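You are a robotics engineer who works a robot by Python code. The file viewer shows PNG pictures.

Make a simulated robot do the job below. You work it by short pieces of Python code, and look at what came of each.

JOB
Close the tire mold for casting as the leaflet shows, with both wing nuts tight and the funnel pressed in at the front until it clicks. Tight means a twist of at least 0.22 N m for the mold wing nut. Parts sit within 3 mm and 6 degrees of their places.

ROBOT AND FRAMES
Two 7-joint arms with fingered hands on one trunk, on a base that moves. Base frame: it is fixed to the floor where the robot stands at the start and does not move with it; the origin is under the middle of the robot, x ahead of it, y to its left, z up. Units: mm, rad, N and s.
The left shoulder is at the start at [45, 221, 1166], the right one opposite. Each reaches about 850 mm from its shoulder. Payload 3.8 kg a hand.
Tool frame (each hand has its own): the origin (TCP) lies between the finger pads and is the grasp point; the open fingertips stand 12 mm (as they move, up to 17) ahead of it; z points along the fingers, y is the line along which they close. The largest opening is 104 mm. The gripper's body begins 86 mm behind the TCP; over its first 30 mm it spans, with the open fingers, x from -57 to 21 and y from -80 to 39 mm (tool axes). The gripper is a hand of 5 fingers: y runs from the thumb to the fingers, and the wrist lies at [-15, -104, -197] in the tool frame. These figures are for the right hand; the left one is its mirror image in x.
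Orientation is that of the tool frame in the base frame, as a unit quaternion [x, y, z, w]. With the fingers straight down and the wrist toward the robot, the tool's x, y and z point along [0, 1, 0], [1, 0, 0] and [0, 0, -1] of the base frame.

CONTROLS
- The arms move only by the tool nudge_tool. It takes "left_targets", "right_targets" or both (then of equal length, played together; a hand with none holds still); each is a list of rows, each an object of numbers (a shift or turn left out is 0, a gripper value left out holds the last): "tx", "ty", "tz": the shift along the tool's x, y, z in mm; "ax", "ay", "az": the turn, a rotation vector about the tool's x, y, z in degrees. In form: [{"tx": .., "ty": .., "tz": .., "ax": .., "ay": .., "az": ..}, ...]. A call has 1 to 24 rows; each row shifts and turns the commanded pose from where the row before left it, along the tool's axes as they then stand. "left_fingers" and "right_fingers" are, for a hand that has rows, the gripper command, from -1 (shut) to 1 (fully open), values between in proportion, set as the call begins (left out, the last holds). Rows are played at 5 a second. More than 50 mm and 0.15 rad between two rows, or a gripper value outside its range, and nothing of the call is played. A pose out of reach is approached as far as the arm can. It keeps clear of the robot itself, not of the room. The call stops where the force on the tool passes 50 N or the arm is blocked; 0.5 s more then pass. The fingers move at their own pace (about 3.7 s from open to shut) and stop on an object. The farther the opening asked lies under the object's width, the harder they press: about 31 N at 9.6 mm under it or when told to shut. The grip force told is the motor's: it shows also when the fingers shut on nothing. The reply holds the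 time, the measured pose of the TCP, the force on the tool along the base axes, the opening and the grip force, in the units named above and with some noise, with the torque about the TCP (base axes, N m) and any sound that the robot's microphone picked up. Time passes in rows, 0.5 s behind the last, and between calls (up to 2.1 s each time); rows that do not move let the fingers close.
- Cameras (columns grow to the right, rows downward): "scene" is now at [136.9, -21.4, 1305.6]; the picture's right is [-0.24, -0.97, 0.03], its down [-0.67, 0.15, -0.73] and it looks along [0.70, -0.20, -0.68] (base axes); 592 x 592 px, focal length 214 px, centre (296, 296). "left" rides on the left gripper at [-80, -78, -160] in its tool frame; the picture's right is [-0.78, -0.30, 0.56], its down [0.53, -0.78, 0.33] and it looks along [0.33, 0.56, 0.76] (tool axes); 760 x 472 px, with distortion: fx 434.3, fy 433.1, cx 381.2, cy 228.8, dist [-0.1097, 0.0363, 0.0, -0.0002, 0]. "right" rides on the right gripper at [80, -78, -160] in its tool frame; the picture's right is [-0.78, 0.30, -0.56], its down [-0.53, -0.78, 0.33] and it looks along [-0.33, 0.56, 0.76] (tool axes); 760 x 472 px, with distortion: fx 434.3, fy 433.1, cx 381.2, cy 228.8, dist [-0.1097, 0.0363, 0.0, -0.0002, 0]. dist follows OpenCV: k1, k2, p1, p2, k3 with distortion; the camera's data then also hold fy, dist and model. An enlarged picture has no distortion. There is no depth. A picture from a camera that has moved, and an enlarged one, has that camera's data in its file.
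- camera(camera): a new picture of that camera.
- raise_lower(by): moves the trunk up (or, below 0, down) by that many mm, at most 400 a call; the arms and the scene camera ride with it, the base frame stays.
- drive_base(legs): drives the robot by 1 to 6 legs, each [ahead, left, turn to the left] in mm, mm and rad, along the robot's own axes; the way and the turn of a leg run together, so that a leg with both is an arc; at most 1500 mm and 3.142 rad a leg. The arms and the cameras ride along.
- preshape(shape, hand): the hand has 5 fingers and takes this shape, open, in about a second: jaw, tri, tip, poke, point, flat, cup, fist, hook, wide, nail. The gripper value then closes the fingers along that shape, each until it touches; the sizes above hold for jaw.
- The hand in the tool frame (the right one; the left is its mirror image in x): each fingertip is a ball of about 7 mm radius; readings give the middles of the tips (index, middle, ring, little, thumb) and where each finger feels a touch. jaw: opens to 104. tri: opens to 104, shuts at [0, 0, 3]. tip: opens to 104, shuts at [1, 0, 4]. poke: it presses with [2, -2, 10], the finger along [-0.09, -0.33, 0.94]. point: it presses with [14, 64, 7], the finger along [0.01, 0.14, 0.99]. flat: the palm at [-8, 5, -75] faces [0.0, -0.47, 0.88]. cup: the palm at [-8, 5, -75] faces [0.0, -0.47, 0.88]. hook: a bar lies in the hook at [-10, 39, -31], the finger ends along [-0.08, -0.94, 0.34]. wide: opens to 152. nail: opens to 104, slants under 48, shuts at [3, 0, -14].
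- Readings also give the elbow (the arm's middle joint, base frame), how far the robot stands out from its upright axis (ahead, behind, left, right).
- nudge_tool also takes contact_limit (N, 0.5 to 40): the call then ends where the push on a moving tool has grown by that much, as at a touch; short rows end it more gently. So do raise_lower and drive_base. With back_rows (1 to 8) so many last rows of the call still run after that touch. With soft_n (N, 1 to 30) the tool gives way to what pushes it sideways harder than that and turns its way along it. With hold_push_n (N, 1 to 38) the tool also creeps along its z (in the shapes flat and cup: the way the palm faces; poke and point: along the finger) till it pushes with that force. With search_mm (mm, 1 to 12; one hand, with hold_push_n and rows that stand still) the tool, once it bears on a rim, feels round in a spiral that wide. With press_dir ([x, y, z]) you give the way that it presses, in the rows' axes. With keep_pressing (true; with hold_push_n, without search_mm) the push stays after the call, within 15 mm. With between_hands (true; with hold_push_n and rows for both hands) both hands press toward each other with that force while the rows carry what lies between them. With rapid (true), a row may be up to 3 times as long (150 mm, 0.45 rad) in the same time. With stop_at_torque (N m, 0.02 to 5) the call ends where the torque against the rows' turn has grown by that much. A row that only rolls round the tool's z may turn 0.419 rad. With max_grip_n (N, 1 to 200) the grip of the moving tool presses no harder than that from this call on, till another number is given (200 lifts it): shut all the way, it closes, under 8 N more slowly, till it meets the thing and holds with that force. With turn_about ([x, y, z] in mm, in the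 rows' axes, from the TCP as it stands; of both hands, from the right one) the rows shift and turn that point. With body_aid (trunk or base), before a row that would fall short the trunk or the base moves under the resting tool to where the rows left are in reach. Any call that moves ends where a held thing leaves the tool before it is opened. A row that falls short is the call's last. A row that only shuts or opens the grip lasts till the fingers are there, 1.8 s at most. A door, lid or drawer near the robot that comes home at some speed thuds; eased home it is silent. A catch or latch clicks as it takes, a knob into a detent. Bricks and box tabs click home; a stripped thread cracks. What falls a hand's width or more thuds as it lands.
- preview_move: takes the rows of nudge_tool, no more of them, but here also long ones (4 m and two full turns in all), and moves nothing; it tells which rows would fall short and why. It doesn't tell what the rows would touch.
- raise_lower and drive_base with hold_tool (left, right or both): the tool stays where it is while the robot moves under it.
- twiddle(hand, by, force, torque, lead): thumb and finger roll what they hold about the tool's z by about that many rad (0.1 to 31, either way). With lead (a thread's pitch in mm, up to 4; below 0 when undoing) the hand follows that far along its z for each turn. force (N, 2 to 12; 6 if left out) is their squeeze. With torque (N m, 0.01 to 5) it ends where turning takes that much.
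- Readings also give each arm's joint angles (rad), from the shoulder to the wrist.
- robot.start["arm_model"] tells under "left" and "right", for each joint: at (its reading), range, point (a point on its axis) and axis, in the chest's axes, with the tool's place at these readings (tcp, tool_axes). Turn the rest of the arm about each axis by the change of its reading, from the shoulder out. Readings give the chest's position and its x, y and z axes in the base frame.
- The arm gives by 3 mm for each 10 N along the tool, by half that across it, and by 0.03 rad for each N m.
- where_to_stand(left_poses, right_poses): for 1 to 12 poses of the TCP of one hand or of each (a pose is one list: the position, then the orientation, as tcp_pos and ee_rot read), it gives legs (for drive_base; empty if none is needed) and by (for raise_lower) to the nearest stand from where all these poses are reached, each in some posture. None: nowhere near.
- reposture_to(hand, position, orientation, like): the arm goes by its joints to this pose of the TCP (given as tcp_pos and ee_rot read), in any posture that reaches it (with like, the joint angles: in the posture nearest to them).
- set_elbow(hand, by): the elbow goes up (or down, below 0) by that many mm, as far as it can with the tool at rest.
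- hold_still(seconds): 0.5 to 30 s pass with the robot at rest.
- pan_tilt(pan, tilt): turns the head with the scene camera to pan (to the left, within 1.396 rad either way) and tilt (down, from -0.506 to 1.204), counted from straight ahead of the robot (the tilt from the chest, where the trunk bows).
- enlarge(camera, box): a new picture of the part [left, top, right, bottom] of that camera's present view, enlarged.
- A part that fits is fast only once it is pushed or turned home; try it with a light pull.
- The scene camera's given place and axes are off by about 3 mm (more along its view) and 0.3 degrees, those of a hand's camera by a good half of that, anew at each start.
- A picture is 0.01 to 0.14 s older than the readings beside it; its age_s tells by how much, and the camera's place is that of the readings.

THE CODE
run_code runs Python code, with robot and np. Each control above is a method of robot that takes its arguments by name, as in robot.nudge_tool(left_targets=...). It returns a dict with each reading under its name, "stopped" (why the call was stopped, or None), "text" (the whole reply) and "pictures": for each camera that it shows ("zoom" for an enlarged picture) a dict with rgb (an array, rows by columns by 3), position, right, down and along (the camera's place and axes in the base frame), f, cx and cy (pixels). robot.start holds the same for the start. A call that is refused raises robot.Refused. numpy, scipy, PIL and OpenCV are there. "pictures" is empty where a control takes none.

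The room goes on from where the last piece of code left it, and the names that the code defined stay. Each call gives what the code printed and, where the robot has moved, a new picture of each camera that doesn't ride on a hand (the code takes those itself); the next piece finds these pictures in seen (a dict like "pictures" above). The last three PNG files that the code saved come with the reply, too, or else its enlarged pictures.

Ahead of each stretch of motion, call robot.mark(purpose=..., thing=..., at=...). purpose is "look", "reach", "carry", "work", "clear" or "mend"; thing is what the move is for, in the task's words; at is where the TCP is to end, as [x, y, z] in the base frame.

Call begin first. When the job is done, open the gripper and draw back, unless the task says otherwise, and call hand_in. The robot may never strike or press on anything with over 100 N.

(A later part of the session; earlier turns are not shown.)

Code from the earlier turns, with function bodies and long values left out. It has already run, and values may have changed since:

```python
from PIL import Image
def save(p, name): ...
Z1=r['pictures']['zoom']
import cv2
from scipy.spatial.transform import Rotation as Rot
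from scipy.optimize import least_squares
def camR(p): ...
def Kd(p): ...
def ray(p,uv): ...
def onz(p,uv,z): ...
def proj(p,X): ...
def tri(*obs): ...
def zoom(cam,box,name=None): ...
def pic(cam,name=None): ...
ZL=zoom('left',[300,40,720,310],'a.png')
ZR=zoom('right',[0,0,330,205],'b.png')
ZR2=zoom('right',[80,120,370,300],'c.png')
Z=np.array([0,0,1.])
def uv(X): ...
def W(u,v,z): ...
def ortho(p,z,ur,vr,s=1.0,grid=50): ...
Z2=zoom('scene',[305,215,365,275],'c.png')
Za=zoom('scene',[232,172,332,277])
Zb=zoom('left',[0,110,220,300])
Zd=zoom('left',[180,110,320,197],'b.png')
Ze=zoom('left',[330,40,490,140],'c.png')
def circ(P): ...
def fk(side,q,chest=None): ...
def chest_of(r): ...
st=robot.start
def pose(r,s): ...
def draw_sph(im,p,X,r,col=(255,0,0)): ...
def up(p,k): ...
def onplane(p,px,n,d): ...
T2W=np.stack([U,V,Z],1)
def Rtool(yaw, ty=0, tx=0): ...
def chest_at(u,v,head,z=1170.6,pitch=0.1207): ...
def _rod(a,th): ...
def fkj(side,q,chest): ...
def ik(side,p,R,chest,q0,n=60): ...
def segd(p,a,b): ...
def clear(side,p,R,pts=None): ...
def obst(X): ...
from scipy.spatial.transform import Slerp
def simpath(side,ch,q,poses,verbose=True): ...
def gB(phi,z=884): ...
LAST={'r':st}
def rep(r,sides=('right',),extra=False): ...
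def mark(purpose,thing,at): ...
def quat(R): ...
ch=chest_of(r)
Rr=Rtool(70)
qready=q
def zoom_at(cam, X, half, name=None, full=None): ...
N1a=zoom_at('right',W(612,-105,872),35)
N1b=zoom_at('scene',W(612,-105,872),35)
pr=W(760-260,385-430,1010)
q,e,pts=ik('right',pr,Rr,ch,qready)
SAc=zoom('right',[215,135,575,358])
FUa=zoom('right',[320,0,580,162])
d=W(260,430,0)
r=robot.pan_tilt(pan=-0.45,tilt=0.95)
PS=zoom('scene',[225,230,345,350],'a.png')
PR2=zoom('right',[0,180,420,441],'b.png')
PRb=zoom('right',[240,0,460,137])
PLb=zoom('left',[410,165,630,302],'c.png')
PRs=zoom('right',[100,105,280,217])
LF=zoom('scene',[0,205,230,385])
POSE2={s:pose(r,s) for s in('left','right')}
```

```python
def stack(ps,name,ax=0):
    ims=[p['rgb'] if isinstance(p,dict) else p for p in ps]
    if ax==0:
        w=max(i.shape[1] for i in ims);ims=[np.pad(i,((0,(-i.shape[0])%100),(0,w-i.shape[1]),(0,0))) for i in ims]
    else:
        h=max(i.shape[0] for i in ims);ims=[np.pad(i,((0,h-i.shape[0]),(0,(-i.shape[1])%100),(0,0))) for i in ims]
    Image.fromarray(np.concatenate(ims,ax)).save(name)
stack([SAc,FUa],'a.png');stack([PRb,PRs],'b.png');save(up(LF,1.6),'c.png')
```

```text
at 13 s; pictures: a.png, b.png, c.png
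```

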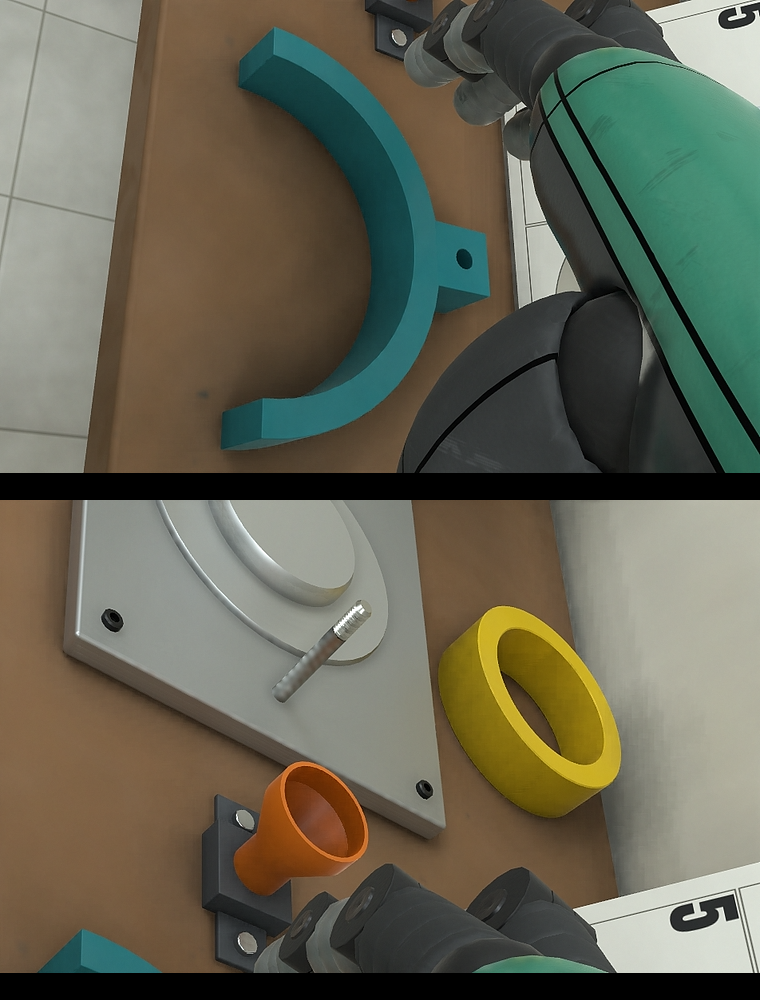

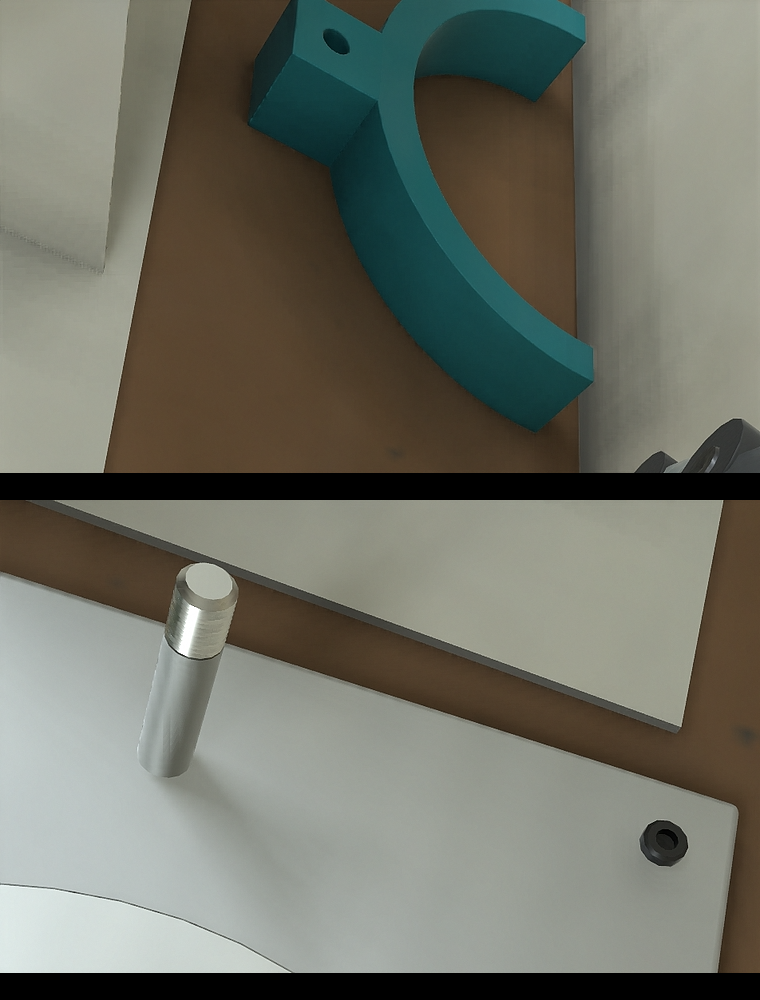

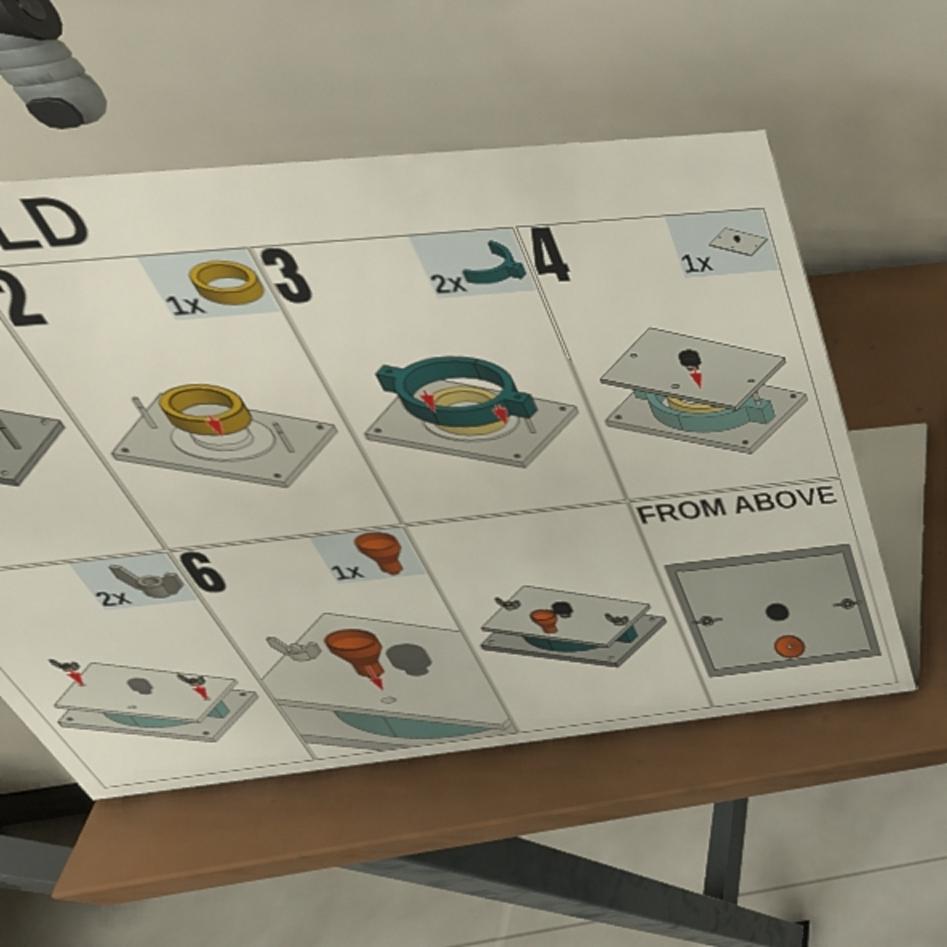

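```python
CAL={c:np.zeros(6) for c in('scene','left','right')}
def corr(p,c6,drift=None):
    q=dict(p);R=camR(p);o=np.array(p['position'],float)+R@c6[:3];R=R@Rot.from_rotvec(np.radians(c6[3:])).as_matrix()
    if drift is not None:
        Rz=Rot.from_euler('z',drift[2],degrees=True).as_matrix();c=W(645,403,0)
        o=Rz@(o-c)+c+W(drift[0],drift[1],0);R=Rz@R
    q['position']=o;q['right'],q['down'],q['along']=R.T;return q
VIEWS={'Z1':(Z1,'scene',0),'Z2':(Z2,'scene',0),'ZL':(ZL,'left',0),'ZR':(ZR,'right',0),'ZR2':(ZR2,'right',0),'Zd':(Zd,'left',0),'Ze':(Ze,'left',0),'Za':(Za,'scene',0),'Zb':(Zb,'left',0),
'SAc':(SAc,'right',0),'FUa':(FUa,'right',0),'PS':(PS,'scene',1),'PR2':(PR2,'right',1),'PRb':(PRb,'right',1),'PRs':(PRs,'right',1),'PLb':(PLb,'left',1),'LF':(LF,'scene',1),'N1a':(N1a,'right',0),'N1b':(N1b,'scene',0)}
OBS={'sFR':[('Z1',321,453.5),('ZL',347.5,343),('ZR',36,105),('FUa',114,118.5),('PS',504,454)],
'sBR':[('Z1',462.5,329.5),('ZL',299,137.5),('ZR',341,11.5),('FUa',426.5,288),('PS',431,198.5),('Ze',655,339.5)],
'sFL':[('Z1',51,313),('ZL',77,429.5),('PS',65,521)],
'sBL':[('PS',55,244),('PRs',667,339),('PR2',482,13)],
'studR':[('Z1',396.5,314),('ZL',274.5,202),('PS',455.5,262),('FUa',364.5,106)],
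'studL':[('Z2',238,364.5),('PS',61,313.5),('PRs',209,81.5)],
'hL':[('Z1',472.5,453),('ZL',417.5,221.5),('FUa',245,318),('PS',573,332)],
'hR':[('Z1',574.5,501),('ZL',516,183.5),('ZR',353,247),('FUa',248,443),('SAc',399.5,37.5)],
'Ahole':[('ZR2',414.5,121.5),('SAc',464,259)],
'Ali':[('ZL',687,251),('ZR',301,383),('ZR2',118,122),('SAc',274,54)],
'Alo':[('ZL',654,261),('ZR',278,363),('ZR2',92,97),('SAc',276,27)],
'Alib':[('ZL',686,276),('ZR',297,410),('ZR2',113,154),('SAc',239,87)],
'Ari':[('ZR2',381,362),('SAc',262,399)],
'Alug1':[('ZR2',413,85),('SAc',486,234)],'Alug2':[('ZR2',457,129),('SAc',489,295)],
'Bhole':[('PLb',387.5,395),('PRb',336.5,42)],
'Bro':[('PLb',570,52),('PRb',594,379),('Zd',461,128)],'Bri':[('PLb',528,67),('PRb',593,347),('Zd',432,145)],
'Bli':[('PLb',146,201),('PRb',585,41),('Zd',157,311)],'Blo':[('PLb',115,211),('PRb',584,15)],
'Brob':[('PRb',535,432),('Zd',532,175)],'Bj':[('PLb',421,339),('PRb',378,99)],
'nut1':[('N1a',355,236),('N1b',286,294.5)],'n1w1':[('N1a',402,148),('N1b',287,233)],'n1w2':[('N1a',346,302),('N1b',323,331)],
'lf':[('Za',532,132),('Zb',482,105),('LF',765/1.6,208.5/1.6)],'lfc':[('Zb',443,40),('LF',766/1.6,130/1.6)],
'standc':[('PRs',681,227),('LF',927/1.6,423.5/1.6)],
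'spot':[('ZL',415.5,109),('ZR',424,140),('PS',559,211)],'spot2':[('PRb',396,453),('PLb',739,196),('Zd',659,263)]}
def BA(OBS,VIEWS,dprior=(10,10,1),show=True):
    names=list(OBS);cams=['scene','left','right'];ns=max(v[2] for v in VIEWS.values())+1
    X0=np.array([tri(*[(VIEWS[v][0],(a,b)) for v,a,b in OBS[n]])[0] for n in names])
    sig=np.r_[3,3,4,.3,.3,.3,1.7,1.7,2.2,.17,.17,.17,1.7,1.7,2.2,.17,.17,.17,list(dprior)*ns]
    def f(x):
        C={c:x[6*i:6*i+6] for i,c in enumerate(cams)};D=x[18:18+3*ns].reshape(-1,3);X=x[18+3*ns:].reshape(-1,3)
        P={k:corr(v[0],C[v[1]],None if v[2]==1 else D[v[2]]) for k,v in VIEWS.items()};RR={k:np.stack([p['right'],p['down'],p['along']],1) for k,p in P.items()}
        res=[]
        for n,Xi in zip(names,X):
            for v,a,b in OBS[n]:
                p=P[v];c=(Xi-p['position'])@RR[v]
                res+=[(c[0]-c[2]*(a-p['cx'])/p['f'])/0.4,(c[1]-c[2]*(b-p['cy'])/p.get('fy',p['f']))/0.4]
        return np.r_[res,x[:18+3*ns]/sig]
    s=least_squares(f,np.r_[np.zeros(18+3*ns),X0.ravel()],loss='soft_l1',f_scale=2)
    x=s.x;sd=np.sqrt(np.diag(np.linalg.inv(s.jac.T@s.jac)))
    for i,c in enumerate(cams):CAL[c]=x[6*i:6*i+6];print(c,CAL[c],sd[6*i:6*i+6])
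    print('drift',x[18:18+3*ns]);k=0;PT={}
    for n,Xi in zip(names,x[18+3*ns:].reshape(-1,3)):
        m=2*len(OBS[n]);PT[n]=uv(Xi)
        if show:print(n,uv(Xi),np.linalg.norm(s.fun[k:k+m].reshape(-1,2),axis=1)*.4)
        k+=m
    return PT
print([k for k in PRs if k!='rgb'])
PT=BA(OBS,VIEWS)
```

```text
['position', 'right', 'down', 'along', 'f', 'cx', 'cy', 'age_s']
scene [-1.87  3.46  3.83 -0.    0.23 -0.34] [1.4  1.27 1.23 0.09 0.11 0.09]
left [ 1.48  1.99 -0.43  0.1  -0.06 -0.18] [1.1  1.1  1.39 0.11 0.08 0.1 ]
right [-0.02 -1.94 -4.63  0.07  0.34 -0.31] [1.06 1.04 1.41 0.1  0.11 0.11]
drift [2.4  3.25 0.15 0.   0.   0.  ]
sFR [560.82 295.   878.77] [0.6  0.59 0.66 0.81 0.23]
sBR [729.69 295.58 879.6 ] [0.27 0.32 0.23 0.28 0.38 0.36]
sFL [560.79 513.38 879.4 ] [0.2  0.17 0.03]
sBL [729.66 513.27 879.3 ] [0.09 0.1  0.19]
studR [644.85 306.29 931.49] [0.95 0.92 0.52 0.84]
studL [644.5  501.97 932.38] [0.11 0.23 0.26]
hL [630.85 235.73 870.47] [0.25 0.59 0.71 0.22]
hR [631.89 176.44 869.44] [0.45 0.34 0.63 0.33 0.32]
Ahole [647.5   51.46 893.83] [0.13 0.13]
Ali [546.22 120.02 894.29] [0.12 0.21 0.23 0.11]
Alo [546.25 133.73 893.95] [0.34 0.63 0.18 0.39]
Alib [546.78 119.82 862.69] [0.14 0.36 0.11 0.14]
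Ari [551.38 -22.3  891.27] [0.28 0.29]
Alug1 [659.52  65.38 896.21] [0.34 0.34]
Alug2 [660.96  36.89 894.72] [0.58 0.53]
Bhole [775.04 729.46 895.69] [0.32 0.31]
Bro [872.8  645.15 897.09] [0.52 0.84 0.15]
Bri [872.94 658.64 896.93] [0.7  0.8  0.18]
Bli [872.33 800.49 896.91] [0.58 0.69 0.23]
Blo [872.2  813.5  897.23] [0.34 0.33]
Brob [875.13 647.02 863.63] [0.39 0.39]
Bj [790.33 714.53 896.4 ] [0.28 0.27]
nut1 [613.73 -98.95 872.6 ] [0.19 0.13]
n1w1 [630.05 -92.74 882.01] [0.12 0.08]
n1w2 [ 598.38 -105.67  881.76] [0.12 0.08]
lf [ 672.78  556.48 1102.65] [0.32 0.29 0.21]
lfc [ 688.42  547.69 1128.29] [0.25 0.26]
standc [731.94 546.43 867.9 ] [0.32 0.31]
spot [719.87 216.54 865.44] [0.37 0.13 0.5 ]
spot2 [821.73 613.36 862.99] [ 1.12  1.32 17.31]
at 13 s; pictures: none, as the robot has not moved
```

```python
del OBS['spot2']
PT=BA(OBS,VIEWS,show=False)
from scipy.ndimage import map_coordinates, gaussian_filter
def C(p,cam): return corr(p,CAL[cam])
def circle(c,r,a0=0,a1=360,n=72,R=np.eye(3)):
    t=np.radians(np.linspace(a0,a1,n));return np.array(c)+np.c_[r*np.cos(t),r*np.sin(t),0*t]@R.T
def line(a,b,n=12): return np.array(a,float)+np.linspace(0.08,0.92,n)[:,None]*(np.array(b,float)-np.array(a,float))
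def pj(p,P): return proj(p,np.atleast_2d(P)@T2W.T)
def oz(p,px,z): return uv(onz(p,px,z))
def find_edges(p,P,rng,thr=2.0):
    if '_g' not in p or p['_g'].shape[:2]!=p['rgb'].shape[:2]:p['_g']=gaussian_filter(p['rgb'].astype(float),(0.8,0.8,0))
    px=pj(p,P);t=np.gradient(px,axis=0);t/=np.linalg.norm(t,axis=1)[:,None]+1e-9;n=np.c_[-t[:,1],t[:,0]]
    d=np.mean((P@T2W.T-p['position'])@p['along']);k=p['f']/d;rp=max(rng*k,2)
    s=np.arange(-rp,rp+.01,0.25);Q=px[:,None,:]+s[None,:,None]*n[:,None,:]
    I=0
    for o in(-1.5,0,1.5):
        Qo=Q+o*t[:,None,:]-0.5
        I=I+np.stack([map_coordinates(p['_g'][...,c],[Qo[...,1],Qo[...,0]],order=1,mode='nearest') for c in range(3)],-1)/3
    G=np.linalg.norm(gaussian_filter(np.gradient(I,axis=1)*4,(0,2,0)),axis=2)
    j=(G*np.exp(-0.5*(s/rp/1.2)**2)).argmax(1);g=G[np.arange(len(j)),j];H,Wd=p['rgb'].shape[:2]
    ok=(g>thr)&(j>0)&(j<len(s)-1)&(px[:,0]>3)&(px[:,0]<Wd-3)&(px[:,1]>3)&(px[:,1]<H-3)
    if 'mask' in p:
        ok&=p['mask'][np.clip(px[:,1].astype(int),0,H-1),np.clip(px[:,0].astype(int),0,Wd-1)]
    return px+s[j][:,None]*n,n,ok,k
def fit(model,x0,pics,rngs=(3,1.5,0.8),sig=None,name=None,thr=2.0,k=1):
    x=np.array(x0,float);x0=x.copy();sig=np.ones(len(x))*100 if sig is None else np.array(sig,float)
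    for rng in rngs:
        E=[[find_edges(p,P,rng,thr) for P in model(x,i)] for i,p in enumerate(pics)]
        def f(x):
            res=[]
            for i,p in enumerate(pics):
                for P,(e,n,ok,kk) in zip(model(x,i),E[i]):res.append((((pj(p,P)-e)*n).sum(1)/kk)[ok])
            r=np.concatenate(res);c=rng/3
            return np.r_[np.sign(r)*c*np.sqrt(np.log1p((r/c)**2)),(x-x0)/sig]
        s=least_squares(f,x);x=s.x
    r=s.fun[:-len(x)];print('fit',x,'n',len(r),'med %.2f'%np.median(np.abs(r)))
    if name: overlay(model,x,pics,name,k)
    return x
def overlay(model,x,pics,name,k=1):
    ims=[]
    for i,p in enumerate(pics):
        p=up(p,k) if k!=1 else p;im=p['rgb'].copy()
        for P in model(x,i):
            for q in pj(p,P)-0.5:
                if np.abs(q).max()<1e4:cv2.circle(im,(int(q[0]*16),int(q[1]*16)),12,(255,0,0),-1,cv2.LINE_AA,4)
        ims.append(im)
    stack(ims,name,1)
cPS,cPR2,cFU=C(PS,'scene'),C(PR2,'right'),C(FUa,'right')
ring=lambda x,i:[circle(x[:3],x[3]),circle(x[:3],x[4])]
xr=fit(ring,[815,389,894,55,41],[cPS,cPR2],(4,2,1),name='a.png')
for nm,p in (('scene',cPS),('right',cPR2),('right raw',PR2),('scene raw',PS)):
    print(nm);fit(ring,[815,389,894,55,41],[p],(4,2,1),sig=[99,99,99,1e-3,1e-3])
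boss=lambda x,i:[circle(x[:3],x[3]),circle([x[0],x[1],x[4]],x[5])]
xb=fit(boss,[645,404,890,38,878,70],[cPS,cPR2],(2,1,.6),name='b.png')
```

```text
scene [-1.55  3.37  3.83  0.01  0.23 -0.27] [1.39 1.26 1.22 0.09 0.11 0.09]
left [ 1.28  1.57 -0.24  0.12 -0.03 -0.09] [1.09 1.07 1.37 0.12 0.08 0.1 ]
right [ 0.02 -1.67 -4.26  0.05  0.34 -0.24] [1.05 1.01 1.39 0.1  0.11 0.11]
drift [ 2.02  2.83  0.2   0.   -0.   -0.  ]
fit [818.3  389.73 892.46  55.25  41.33] n 263 med 0.14
scene
fit [816.45 389.94 894.29  55.    41.  ] n 144 med 0.01
right
fit [816.51 388.94 895.96  55.    41.  ] n 117 med 0.14
right raw
fit [817.45 388.96 890.45  55.    41.  ] n 116 med 0.13
scene raw
fit [817.11 390.36 899.83  55.    41.  ] n 144 med 0.06
fit [645.35 403.14 889.41  38.83 879.43  69.3 ] n 268 med 0.14
at 13 s; pictures: a.png, b.png
```

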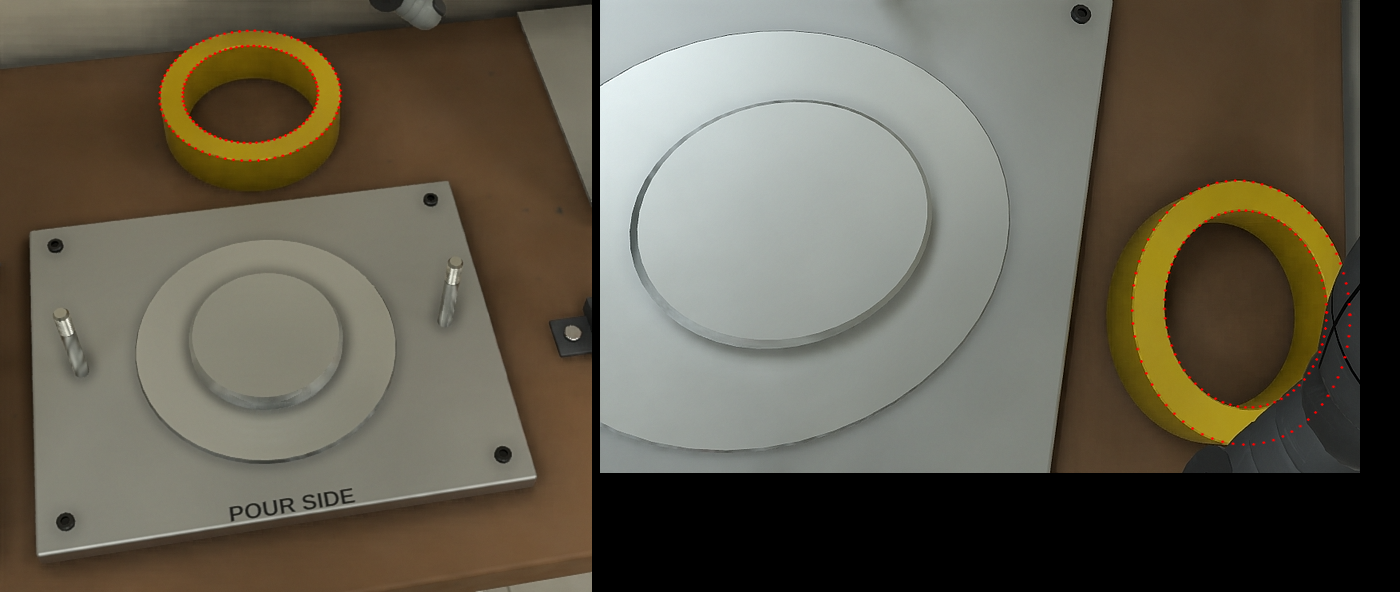

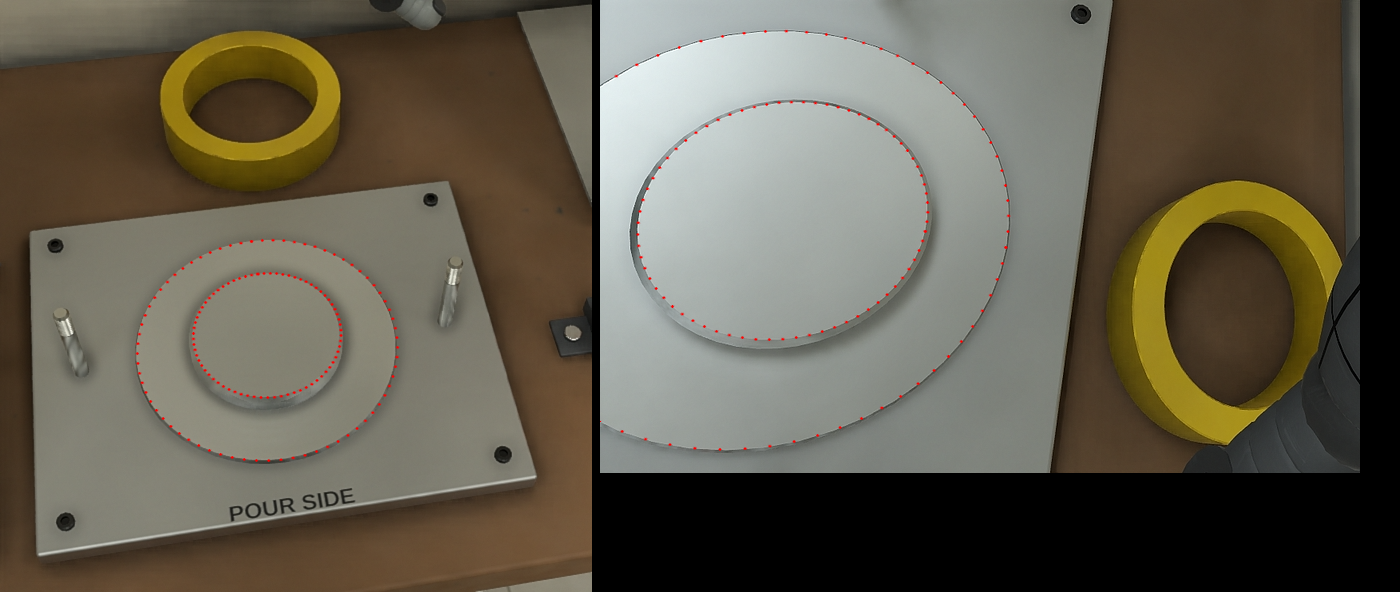

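```python
CMD={s:pose(r,s) for s in('left','right')}
CMD['right']=POSE2['right']
def plan(p0,R0,wps,v=170.,w=0.55,n=None,blend=0.12,ease=True):
    P=[p0]+[np.array(a[0],float) for a in wps];Rs=Rot.from_matrix([R0]+[a[1] for a in wps])
    T=[0]
    for i in range(len(P)-1):
        vi=wps[i][2] if len(wps[i])>2 else v
        T.append(T[-1]+max(np.linalg.norm(P[i+1]-P[i])/vi,(Rs[i].inv()*Rs[i+1]).magnitude()/w,1e-3))
    T=np.array(T);P=np.array(P);sl=Slerp(T,Rs);tot=T[-1]
    N=n or max(1,int(np.ceil(tot*5+(1 if ease and tot>0.25 else 0))))
    wt=np.ones(N)
    if ease and N>=4: wt[0]=0.5;wt[-1]=0.4
    ts=np.cumsum(wt)/wt.sum()*tot;out=[]
    for t in ts:
        t=min(t,tot);h=min(blend*2,t,tot-t);tt=np.clip(t+np.linspace(-h,h,9),0,tot)
        out.append((np.array([np.interp(tt,T,P[:,k]).mean() for k in range(3)]),sl(tt).mean().as_matrix()))
    return out
def to_rows(p0,R0,poses):
    rows=[]
    for p,R in poses:
        d=R0.T@(p-p0);a=np.degrees(Rot.from_matrix(R0.T@R).as_rotvec())
        rows.append(dict(zip(('tx','ty','tz','ax','ay','az'),[round(float(x),3) for x in np.r_[d,a]])));p0,R0=p,R
    return rows
def check(side,wps,**k):
    p0,R0=CMD[side];ps=plan(p0,R0,wps,**k);r=LAST['r'];q=np.array(r[side+'_joint angles']);ch=chest_of(r);worst=[];we=0
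    for p,R in ps:
        q,e,pts=ik(side,p,R,ch,q);worst+=clear(side,p,R,pts);we=max(we,e)
    rows=to_rows(p0,R0,ps);seenk={}
    for d,a,b in sorted(worst):seenk.setdefault((a,b),d)
    print('rows',len(rows),'max step %.1f mm %.3f rad'%(max(np.linalg.norm([x['tx'],x['ty'],x['tz']]) for x in rows),np.radians(max(np.linalg.norm([x['ax'],x['ay'],x['az']]) for x in rows))),'ik %.3f'%we,q,list(seenk.items())[:5])
    if len(rows)>24: rows=to_rows(p0,R0,[ps[int(i)] for i in np.linspace(0,len(ps)-1,24)])
    pv=robot.preview_move(**{side+'_targets':rows});print([l for l in pv['text'].split('\n') if l.split(':')[0] not in st])
def go(side,wps,fingers=None,v=170.,w=0.55,n=None,blend=0.12,ease=True,hold=0,quiet=False,**kw):
    p0,R0=CMD[side];ps=plan(p0,R0,wps,v,w,n,blend,ease) if wps else [];rows=to_rows(p0,R0,ps)+[{'tx':0.0}]*hold
    nc=int(np.ceil(len(rows)/24));sz=int(np.ceil(len(rows)/nc))
    for i in range(nc):
        a={side+'_targets':rows[i*sz:(i+1)*sz]}
        if fingers is not None and i==0:a[side+'_fingers']=float(fingers)
        r=robot.nudge_tool(**a,**kw)
        if r['stopped']:break
    if r['stopped'] or any(k in kw for k in('soft_n','hold_push_n')):CMD[side]=pose(r,side)
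    elif ps:CMD[side]=ps[-1]
    LAST['r']=r
    if not quiet or r['stopped']:
        rep(r,(side,));p,R=pose(r,side);print('  meas-cmd',uv(p-CMD[side][0]).round(1),uv(np.degrees(Rot.from_matrix(R@CMD[side][1].T).as_rotvec())).round(2))
    return r
def gv(gap,mx=104.): return float(np.clip(2*gap/mx-1,-1,1))
Rg=Rtool(80);pg=W(816.5,389.5,883)+Rg@np.array([1.5,0,0])
wps=[(pg+55*Z,Rg),(pg,Rg,70)]
check('right',wps)
```

```text
rows 8 max step 33.0 mm 0.060 rad ik 0.001 [ 1.08  0.89 -1.27  1.44  1.71 -0.9  -0.8 ] [(('f4', 'wall'), 25), (('k4', 'wall'), 26), (('palm', 'wall'), 31)]
['every row is in reach', 'right fingertips at the last pose, as now bent (base frame): [[918.0, 243.0, 898.0], [933.0, 236.0, 897.0], [948.0, 229.0, 901.0], [962.0, 216.0, 921.0], [853.0, 89.0, 899.0]]']
at 13 s; pictures: scene
```

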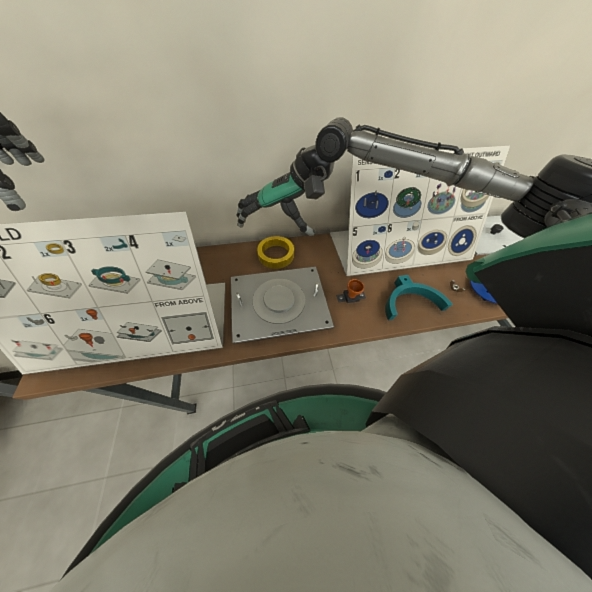

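```python
mark('reach','yellow ring',pg)
r=go('right',wps,fingers=gv(128,152))
a=C(zoom_at('scene',W(816,389,900),110),'scene');b=C(zoom_at('right',W(816,389,890),75),'right')
fit(ring,[816.5,389.5,894,55,41],[a],(4,2,1),sig=[99,99,99,1e-3,1e-3])
x=fit(ring,[816.5,389.5,894,55,41],[b],(4,2,1),sig=[99,99,99,1e-3,1e-3])
overlay(ring,x,[a,b],'a.png')
```

```text
t 14.8 stopped: None
right uvz [814.7 388.9 883.9] yaw 79.9 tilt [-0.1  0.1 -0. ] F [ 0.7 -0.2  0.3] M [0.02 0.04 0.02] gap 126.1 grip 0.1
  q [1.056, 0.88, -1.23, 1.438, 1.684, -0.915, -0.787] elbow [ 566.   73. 1144.] tips [[6.0, 71.3, -4.5], [-11.1, 70.4, -3.0], [-28.0, 71.7, -8.0], [-43.3, 68.0, -27.7], [0.0, -70.9, -5.8]]
   right joints allow a turn about the tool's z of : [3.84, -1.396]
  meas-cmd [-0.3 -0.8  0.9] [ 0.11  0.12 -0.07]
fit [816.36 390.06 894.27  55.    41.  ] n 143 med 0.08
fit [816.21 387.64 892.73  55.    41.  ] n 99 med 0.16
at 15 s; pictures: scene, a.png
```

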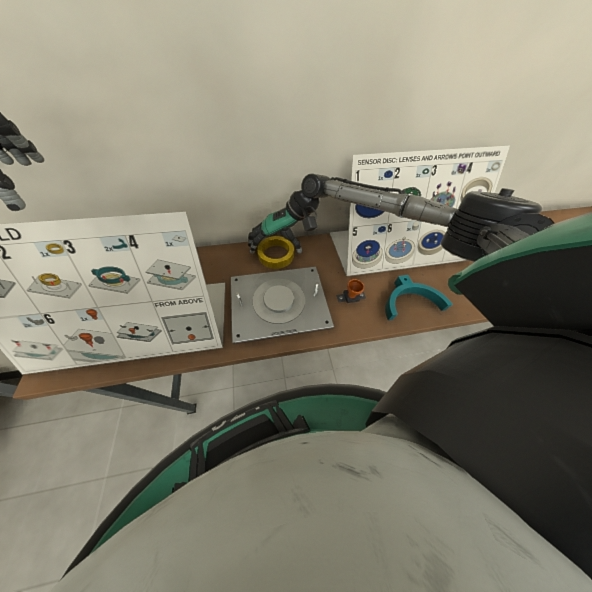

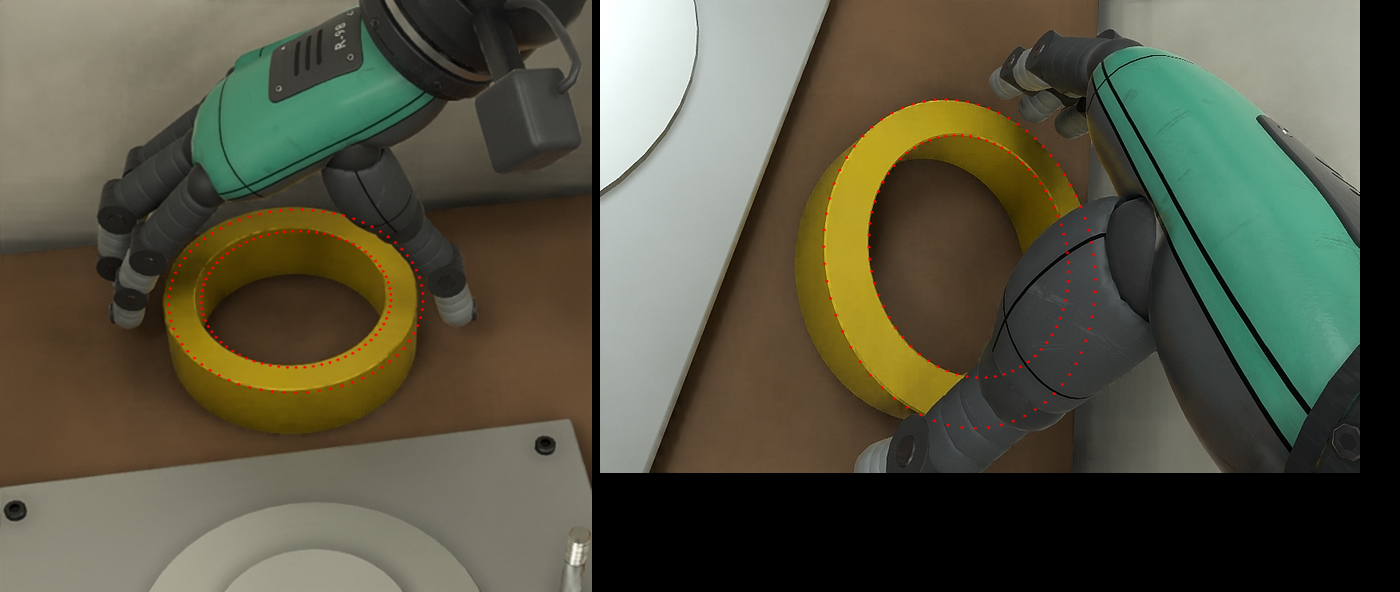

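```python
RINGV=[(a,b,r)]
r=go('right',[(pg+3*Z,Rg)],fingers=gv(100,152),hold=6,max_grip_n=22)
a=C(zoom_at('scene',W(816,389,900),90),'scene');b=C(zoom_at('right',W(816,389,890),80),'right')
stack([a,b],'a.png',1)
```

```text
t 16.7 stopped: None
right uvz [813.9 389.8 889.2] yaw 79.8 tilt [0.2 0.1 0. ] F [0.4 1.2 3. ] M [-0.21  0.08 -0.02] gap 103.8 grip 10.8
  q [1.084, 0.887, -1.262, 1.443, 1.698, -0.909, -0.778] elbow [ 565.   74. 1144.] tips [[6.8, 57.6, 3.0], [-11.8, 57.8, 3.8], [-28.2, 55.5, -0.4], [-41.9, 48.5, -15.6], [0.3, -60.9, 0.7]]
   left_mean force : [0.01, 0.01, 0.13]
   right_mean force : [0.2, 0.5, 2.08]
   right_touch : [[4.6, 51.9, -0.2], [-10.8, 53.4, 4.2], [-24.7, 49.3, -0.8], None, [-0.3, -55.9, 0.1]]
   right joints allow a turn about the tool's z of : [3.84, -1.396]
  meas-cmd [-1.1  0.1  3.2] [-0.23  0.1  -0.18]
at 17 s; pictures: scene, a.png
```

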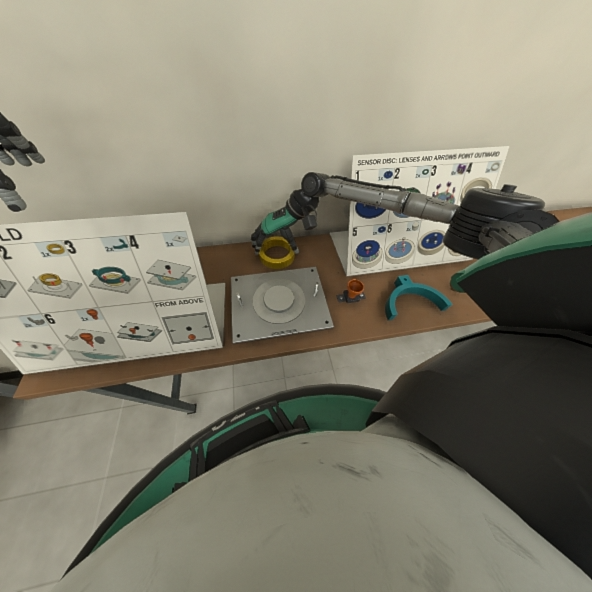

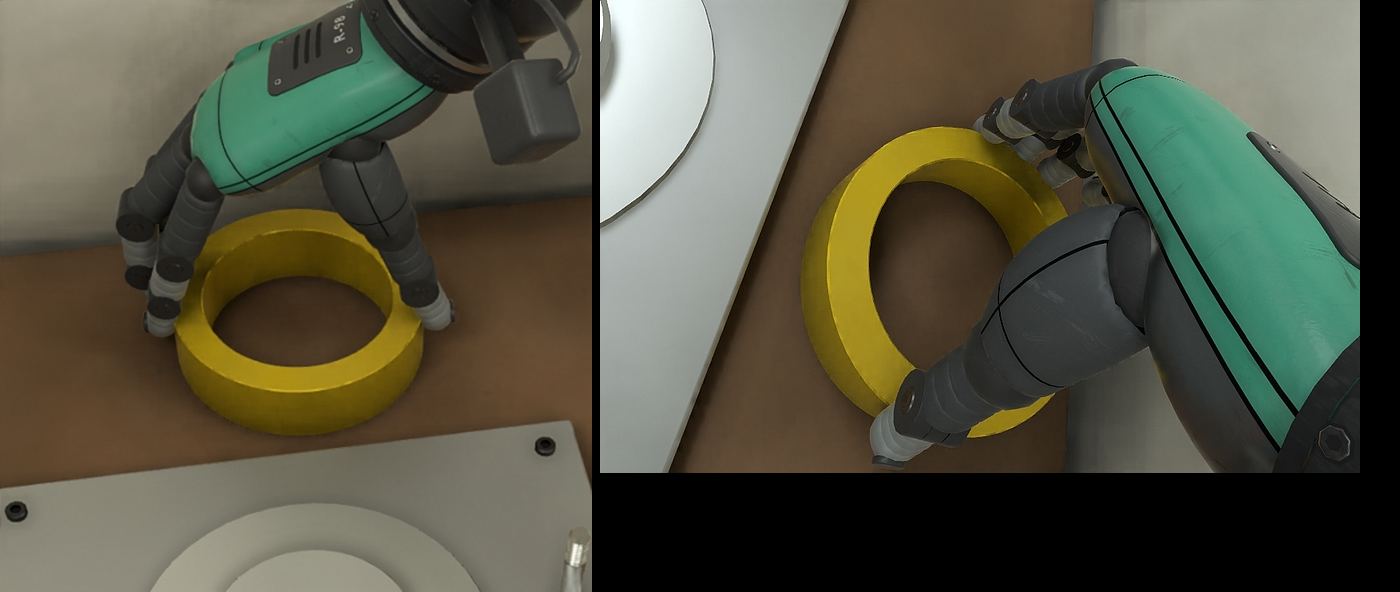

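```python
a1=C(zoom_at('scene',W(806,332,890),30),'scene');a2=C(zoom_at('scene',W(820,448,890),30),'scene')
t,R=pose(r,'right')
b1=C(zoom_at('right',t+R@np.array([0,-58,0]),22),'right')
ims=[]
for p in (a2,a1,b1):
    im=p['rgb'].copy()
    for c in r['right_fingertips']:draw_sph(im,p,t+R@np.array(c),7)
    ims.append(im)
stack(ims,'a.png',1)
fit(ring,[816.5,387.5,894,55,41],[a],(4,2,1),sig=[99,99,99,1e-3,1e-3])
x=fit(ring,[816.5,387.5,894,55,41],[b],(4,2,1),sig=[99,99,99,1e-3,1e-3])
print(r['chest position'],r['chest axes'])
```

```text
fit [814.75 387.16 895.23  55.    41.  ] n 132 med 0.07
fit [814.91 385.02 892.32  55.    41.  ] n 99 med 0.18
[341.2, 353.2, 1247.6] [[0.9986, 0.0065, -0.0518], [-0.0065, 1.0, -0.0003], [0.0518, 0.0006, 0.9987]]
at 17 s; pictures: a.png
```

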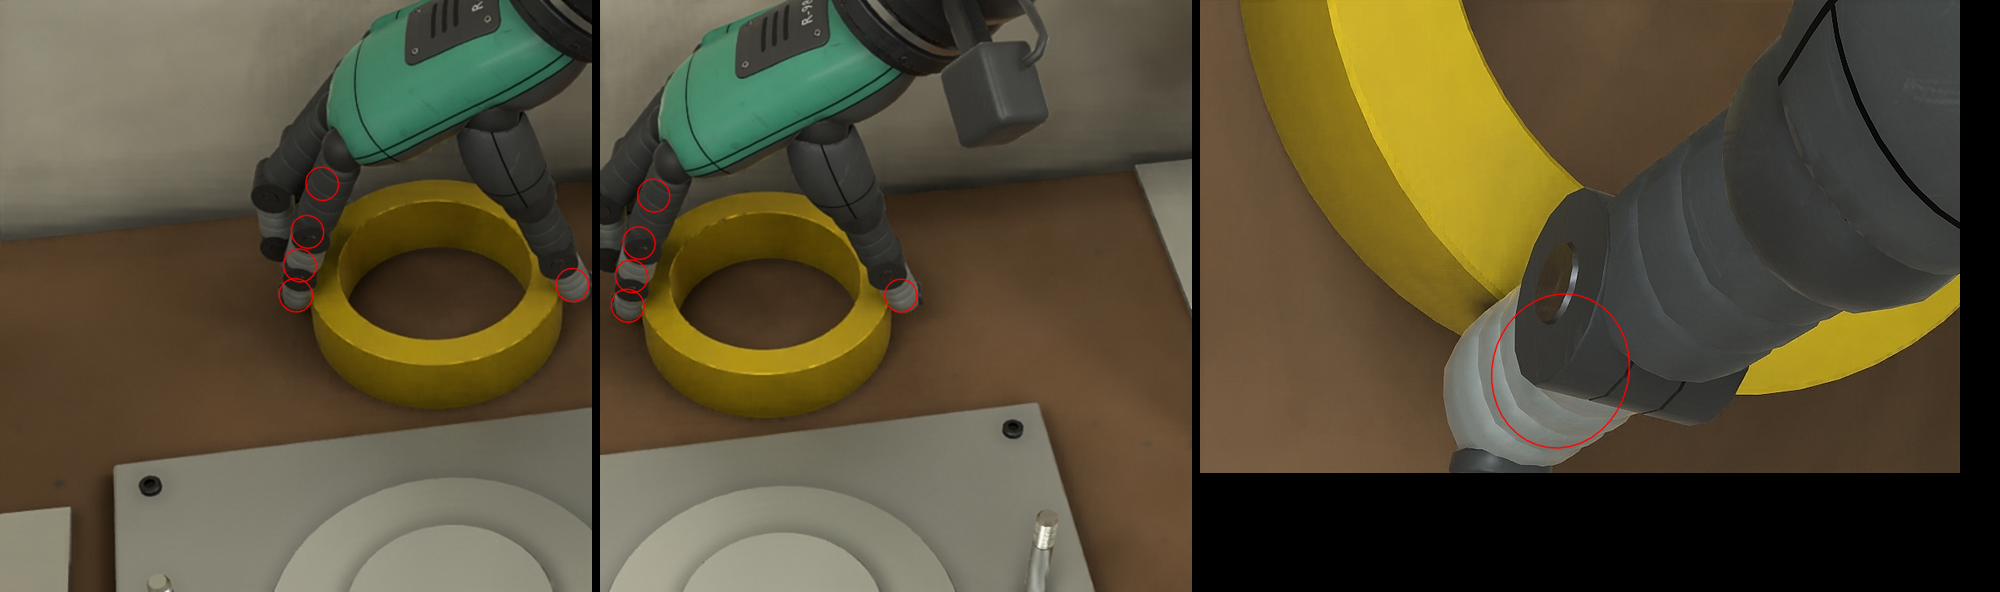

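```python
CMD['right']=(pose(r,'right')[0],Rg)
mark('carry','yellow ring',W(645,404,902))
r=go('right',[(CMD['right'][0]+14*Z,Rg,30)],fingers=gv(96,152),max_grip_n=20)
def ring6(x,i):
    R=Rot.from_rotvec(np.radians([x[3],x[4],0])).as_matrix();return [circle(x[:3],55,R=R),circle(x[:3],41,R=R)]
a=C(zoom_at('scene',W(816,389,900),90),'scene');b=C(zoom_at('right',W(816,389,904),80),'right')
x=fit(ring6,[815,387.5,908,0,0],[a],(5,3,2,1),sig=[99,99,99,9,9])
x=fit(ring6,x,[b],(4,2,1),sig=[99,99,99,9,9]);overlay(ring6,x,[a,b],'a.png')
```

```text
t 18.0 stopped: None
right uvz [814.7 388.2 900.5] yaw 79.9 tilt [ 0.1 -0.  -0. ] F [ 1.1 -0.2 -1.9] M [-0.03 -0.03 -0.02] gap 100.3 grip 13.8
  q [1.096, 0.901, -1.251, 1.466, 1.7, -0.925, -0.764] elbow [ 566.   69. 1151.] tips [[5.8, 56.9, 2.6], [-11.8, 57.8, 3.8], [-28.2, 55.5, -0.4], [-41.9, 48.5, -15.6], [0.3, -60.9, 0.7]]
   right_touch : [[5.2, 51.9, -1.2], [-11.3, 52.1, 4.3], [-24.8, 50.3, 0.1], None, [0.7, -55.4, 1.4]]
   right joints allow a turn about the tool's z of : [3.665, -1.571]
  meas-cmd [ 0.8 -1.7 -2.7] [-0.11 -0.   -0.07]
fit [813.85 387.16 907.66   1.2    1.07] n 127 med 0.06
fit [815.68 384.5  905.16   0.81  -0.3 ] n 104 med 0.20
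at 18 s; pictures: scene, a.png
```

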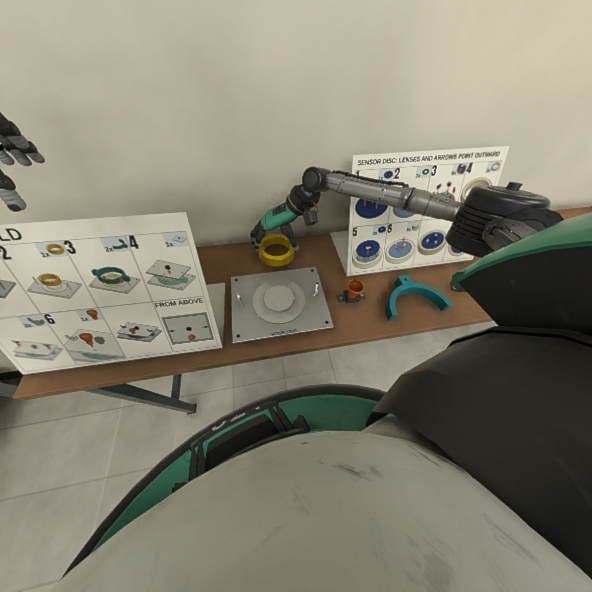

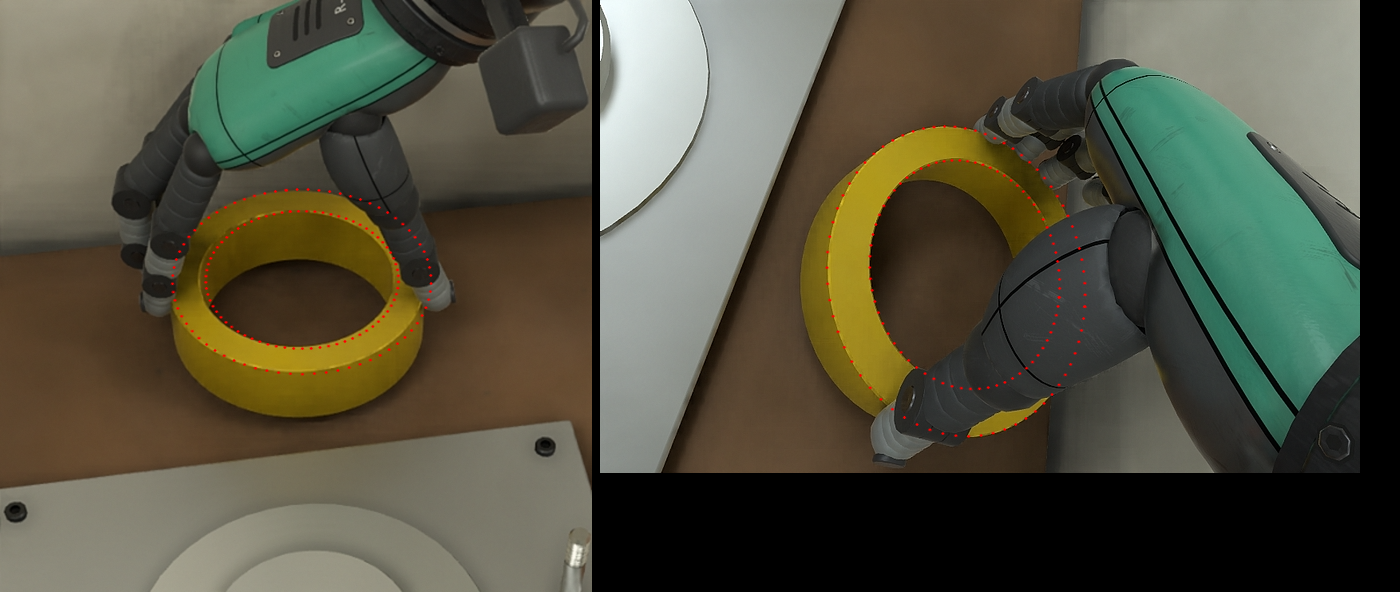

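```python
CMD['right']=(pg+17*Z,Rg)
off=Rg.T@(W(814.3,387.2,906.5)-CMD['right'][0]);print(off)
Rp=Rtool(62);ph=W(645.2,404,924)-Rp@off
r=go('right',[(W(805,390,930),Rg,90),(ph+W(15,-1,12),Rp),(ph,Rp,60)],v=130)
a=C(zoom_at('scene',W(645,404,900),110),'scene');b=C(zoom_at('right',W(645,404,910),90),'right')
x=fit(ring6,[645,404,924,0,0],[a],(5,3,2,1),sig=[99,99,99,9,9])
x2=fit(ring6,x,[b],(4,2,1),sig=[99,99,99,9,9])
disc=lambda x,i:[circle(x[:3],69.3)]
xd=fit(disc,[645,404,879],[a],(2,1,.6),sig=[99,99,99]);xd2=fit(disc,[645,404,879],[b],(3,2,1,.6),sig=[99,99,99])
overlay(lambda _,i:ring6([x,x2][i],i)+disc([xd,xd2][i],i),x,[a,b],'a.png')
```

```text
[ 0.27 -2.65 -6.5 ]
t 20.4 stopped: None
right uvz [648.  405.9 917.2] yaw 62.3 tilt [-0.2  0.1 -0. ] F [-0.5 -0.5 -1.5] M [0.01 0.   0.  ] gap 103.6 grip 20.0
  q [0.983, 1.223, -1.342, 2.278, 0.958, -0.799, 0.339] elbow [ 506.    1. 1177.] tips [[5.8, 56.9, 2.6], [-11.8, 57.8, 3.8], [-27.6, 55.3, 0.8], [-41.9, 48.5, -15.6], [0.3, -60.9, 0.7]]
   right_touch : [[4.6, 51.4, 0.1], [-11.0, 53.4, 4.1], [-25.9, 50.0, 1.0], None, [-0.3, -56.3, 1.1]]
   right joints allow a turn about the tool's z of : [2.269, -3.491]
  meas-cmd [ 1.4 -0.4 -0.3] [ 0.23 -0.03  0.29]
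fit [647.09 402.07 925.78  -0.59  -0.04] n 108 med 0.19
fit [646.8  400.87 920.66   0.65  -0.56] n 91 med 0.16
fit [646.92 403.92 877.49] n 51 med 0.09
fit [643.37 402.5  878.06] n 49 med 0.10
at 20 s; pictures: scene, a.png
```

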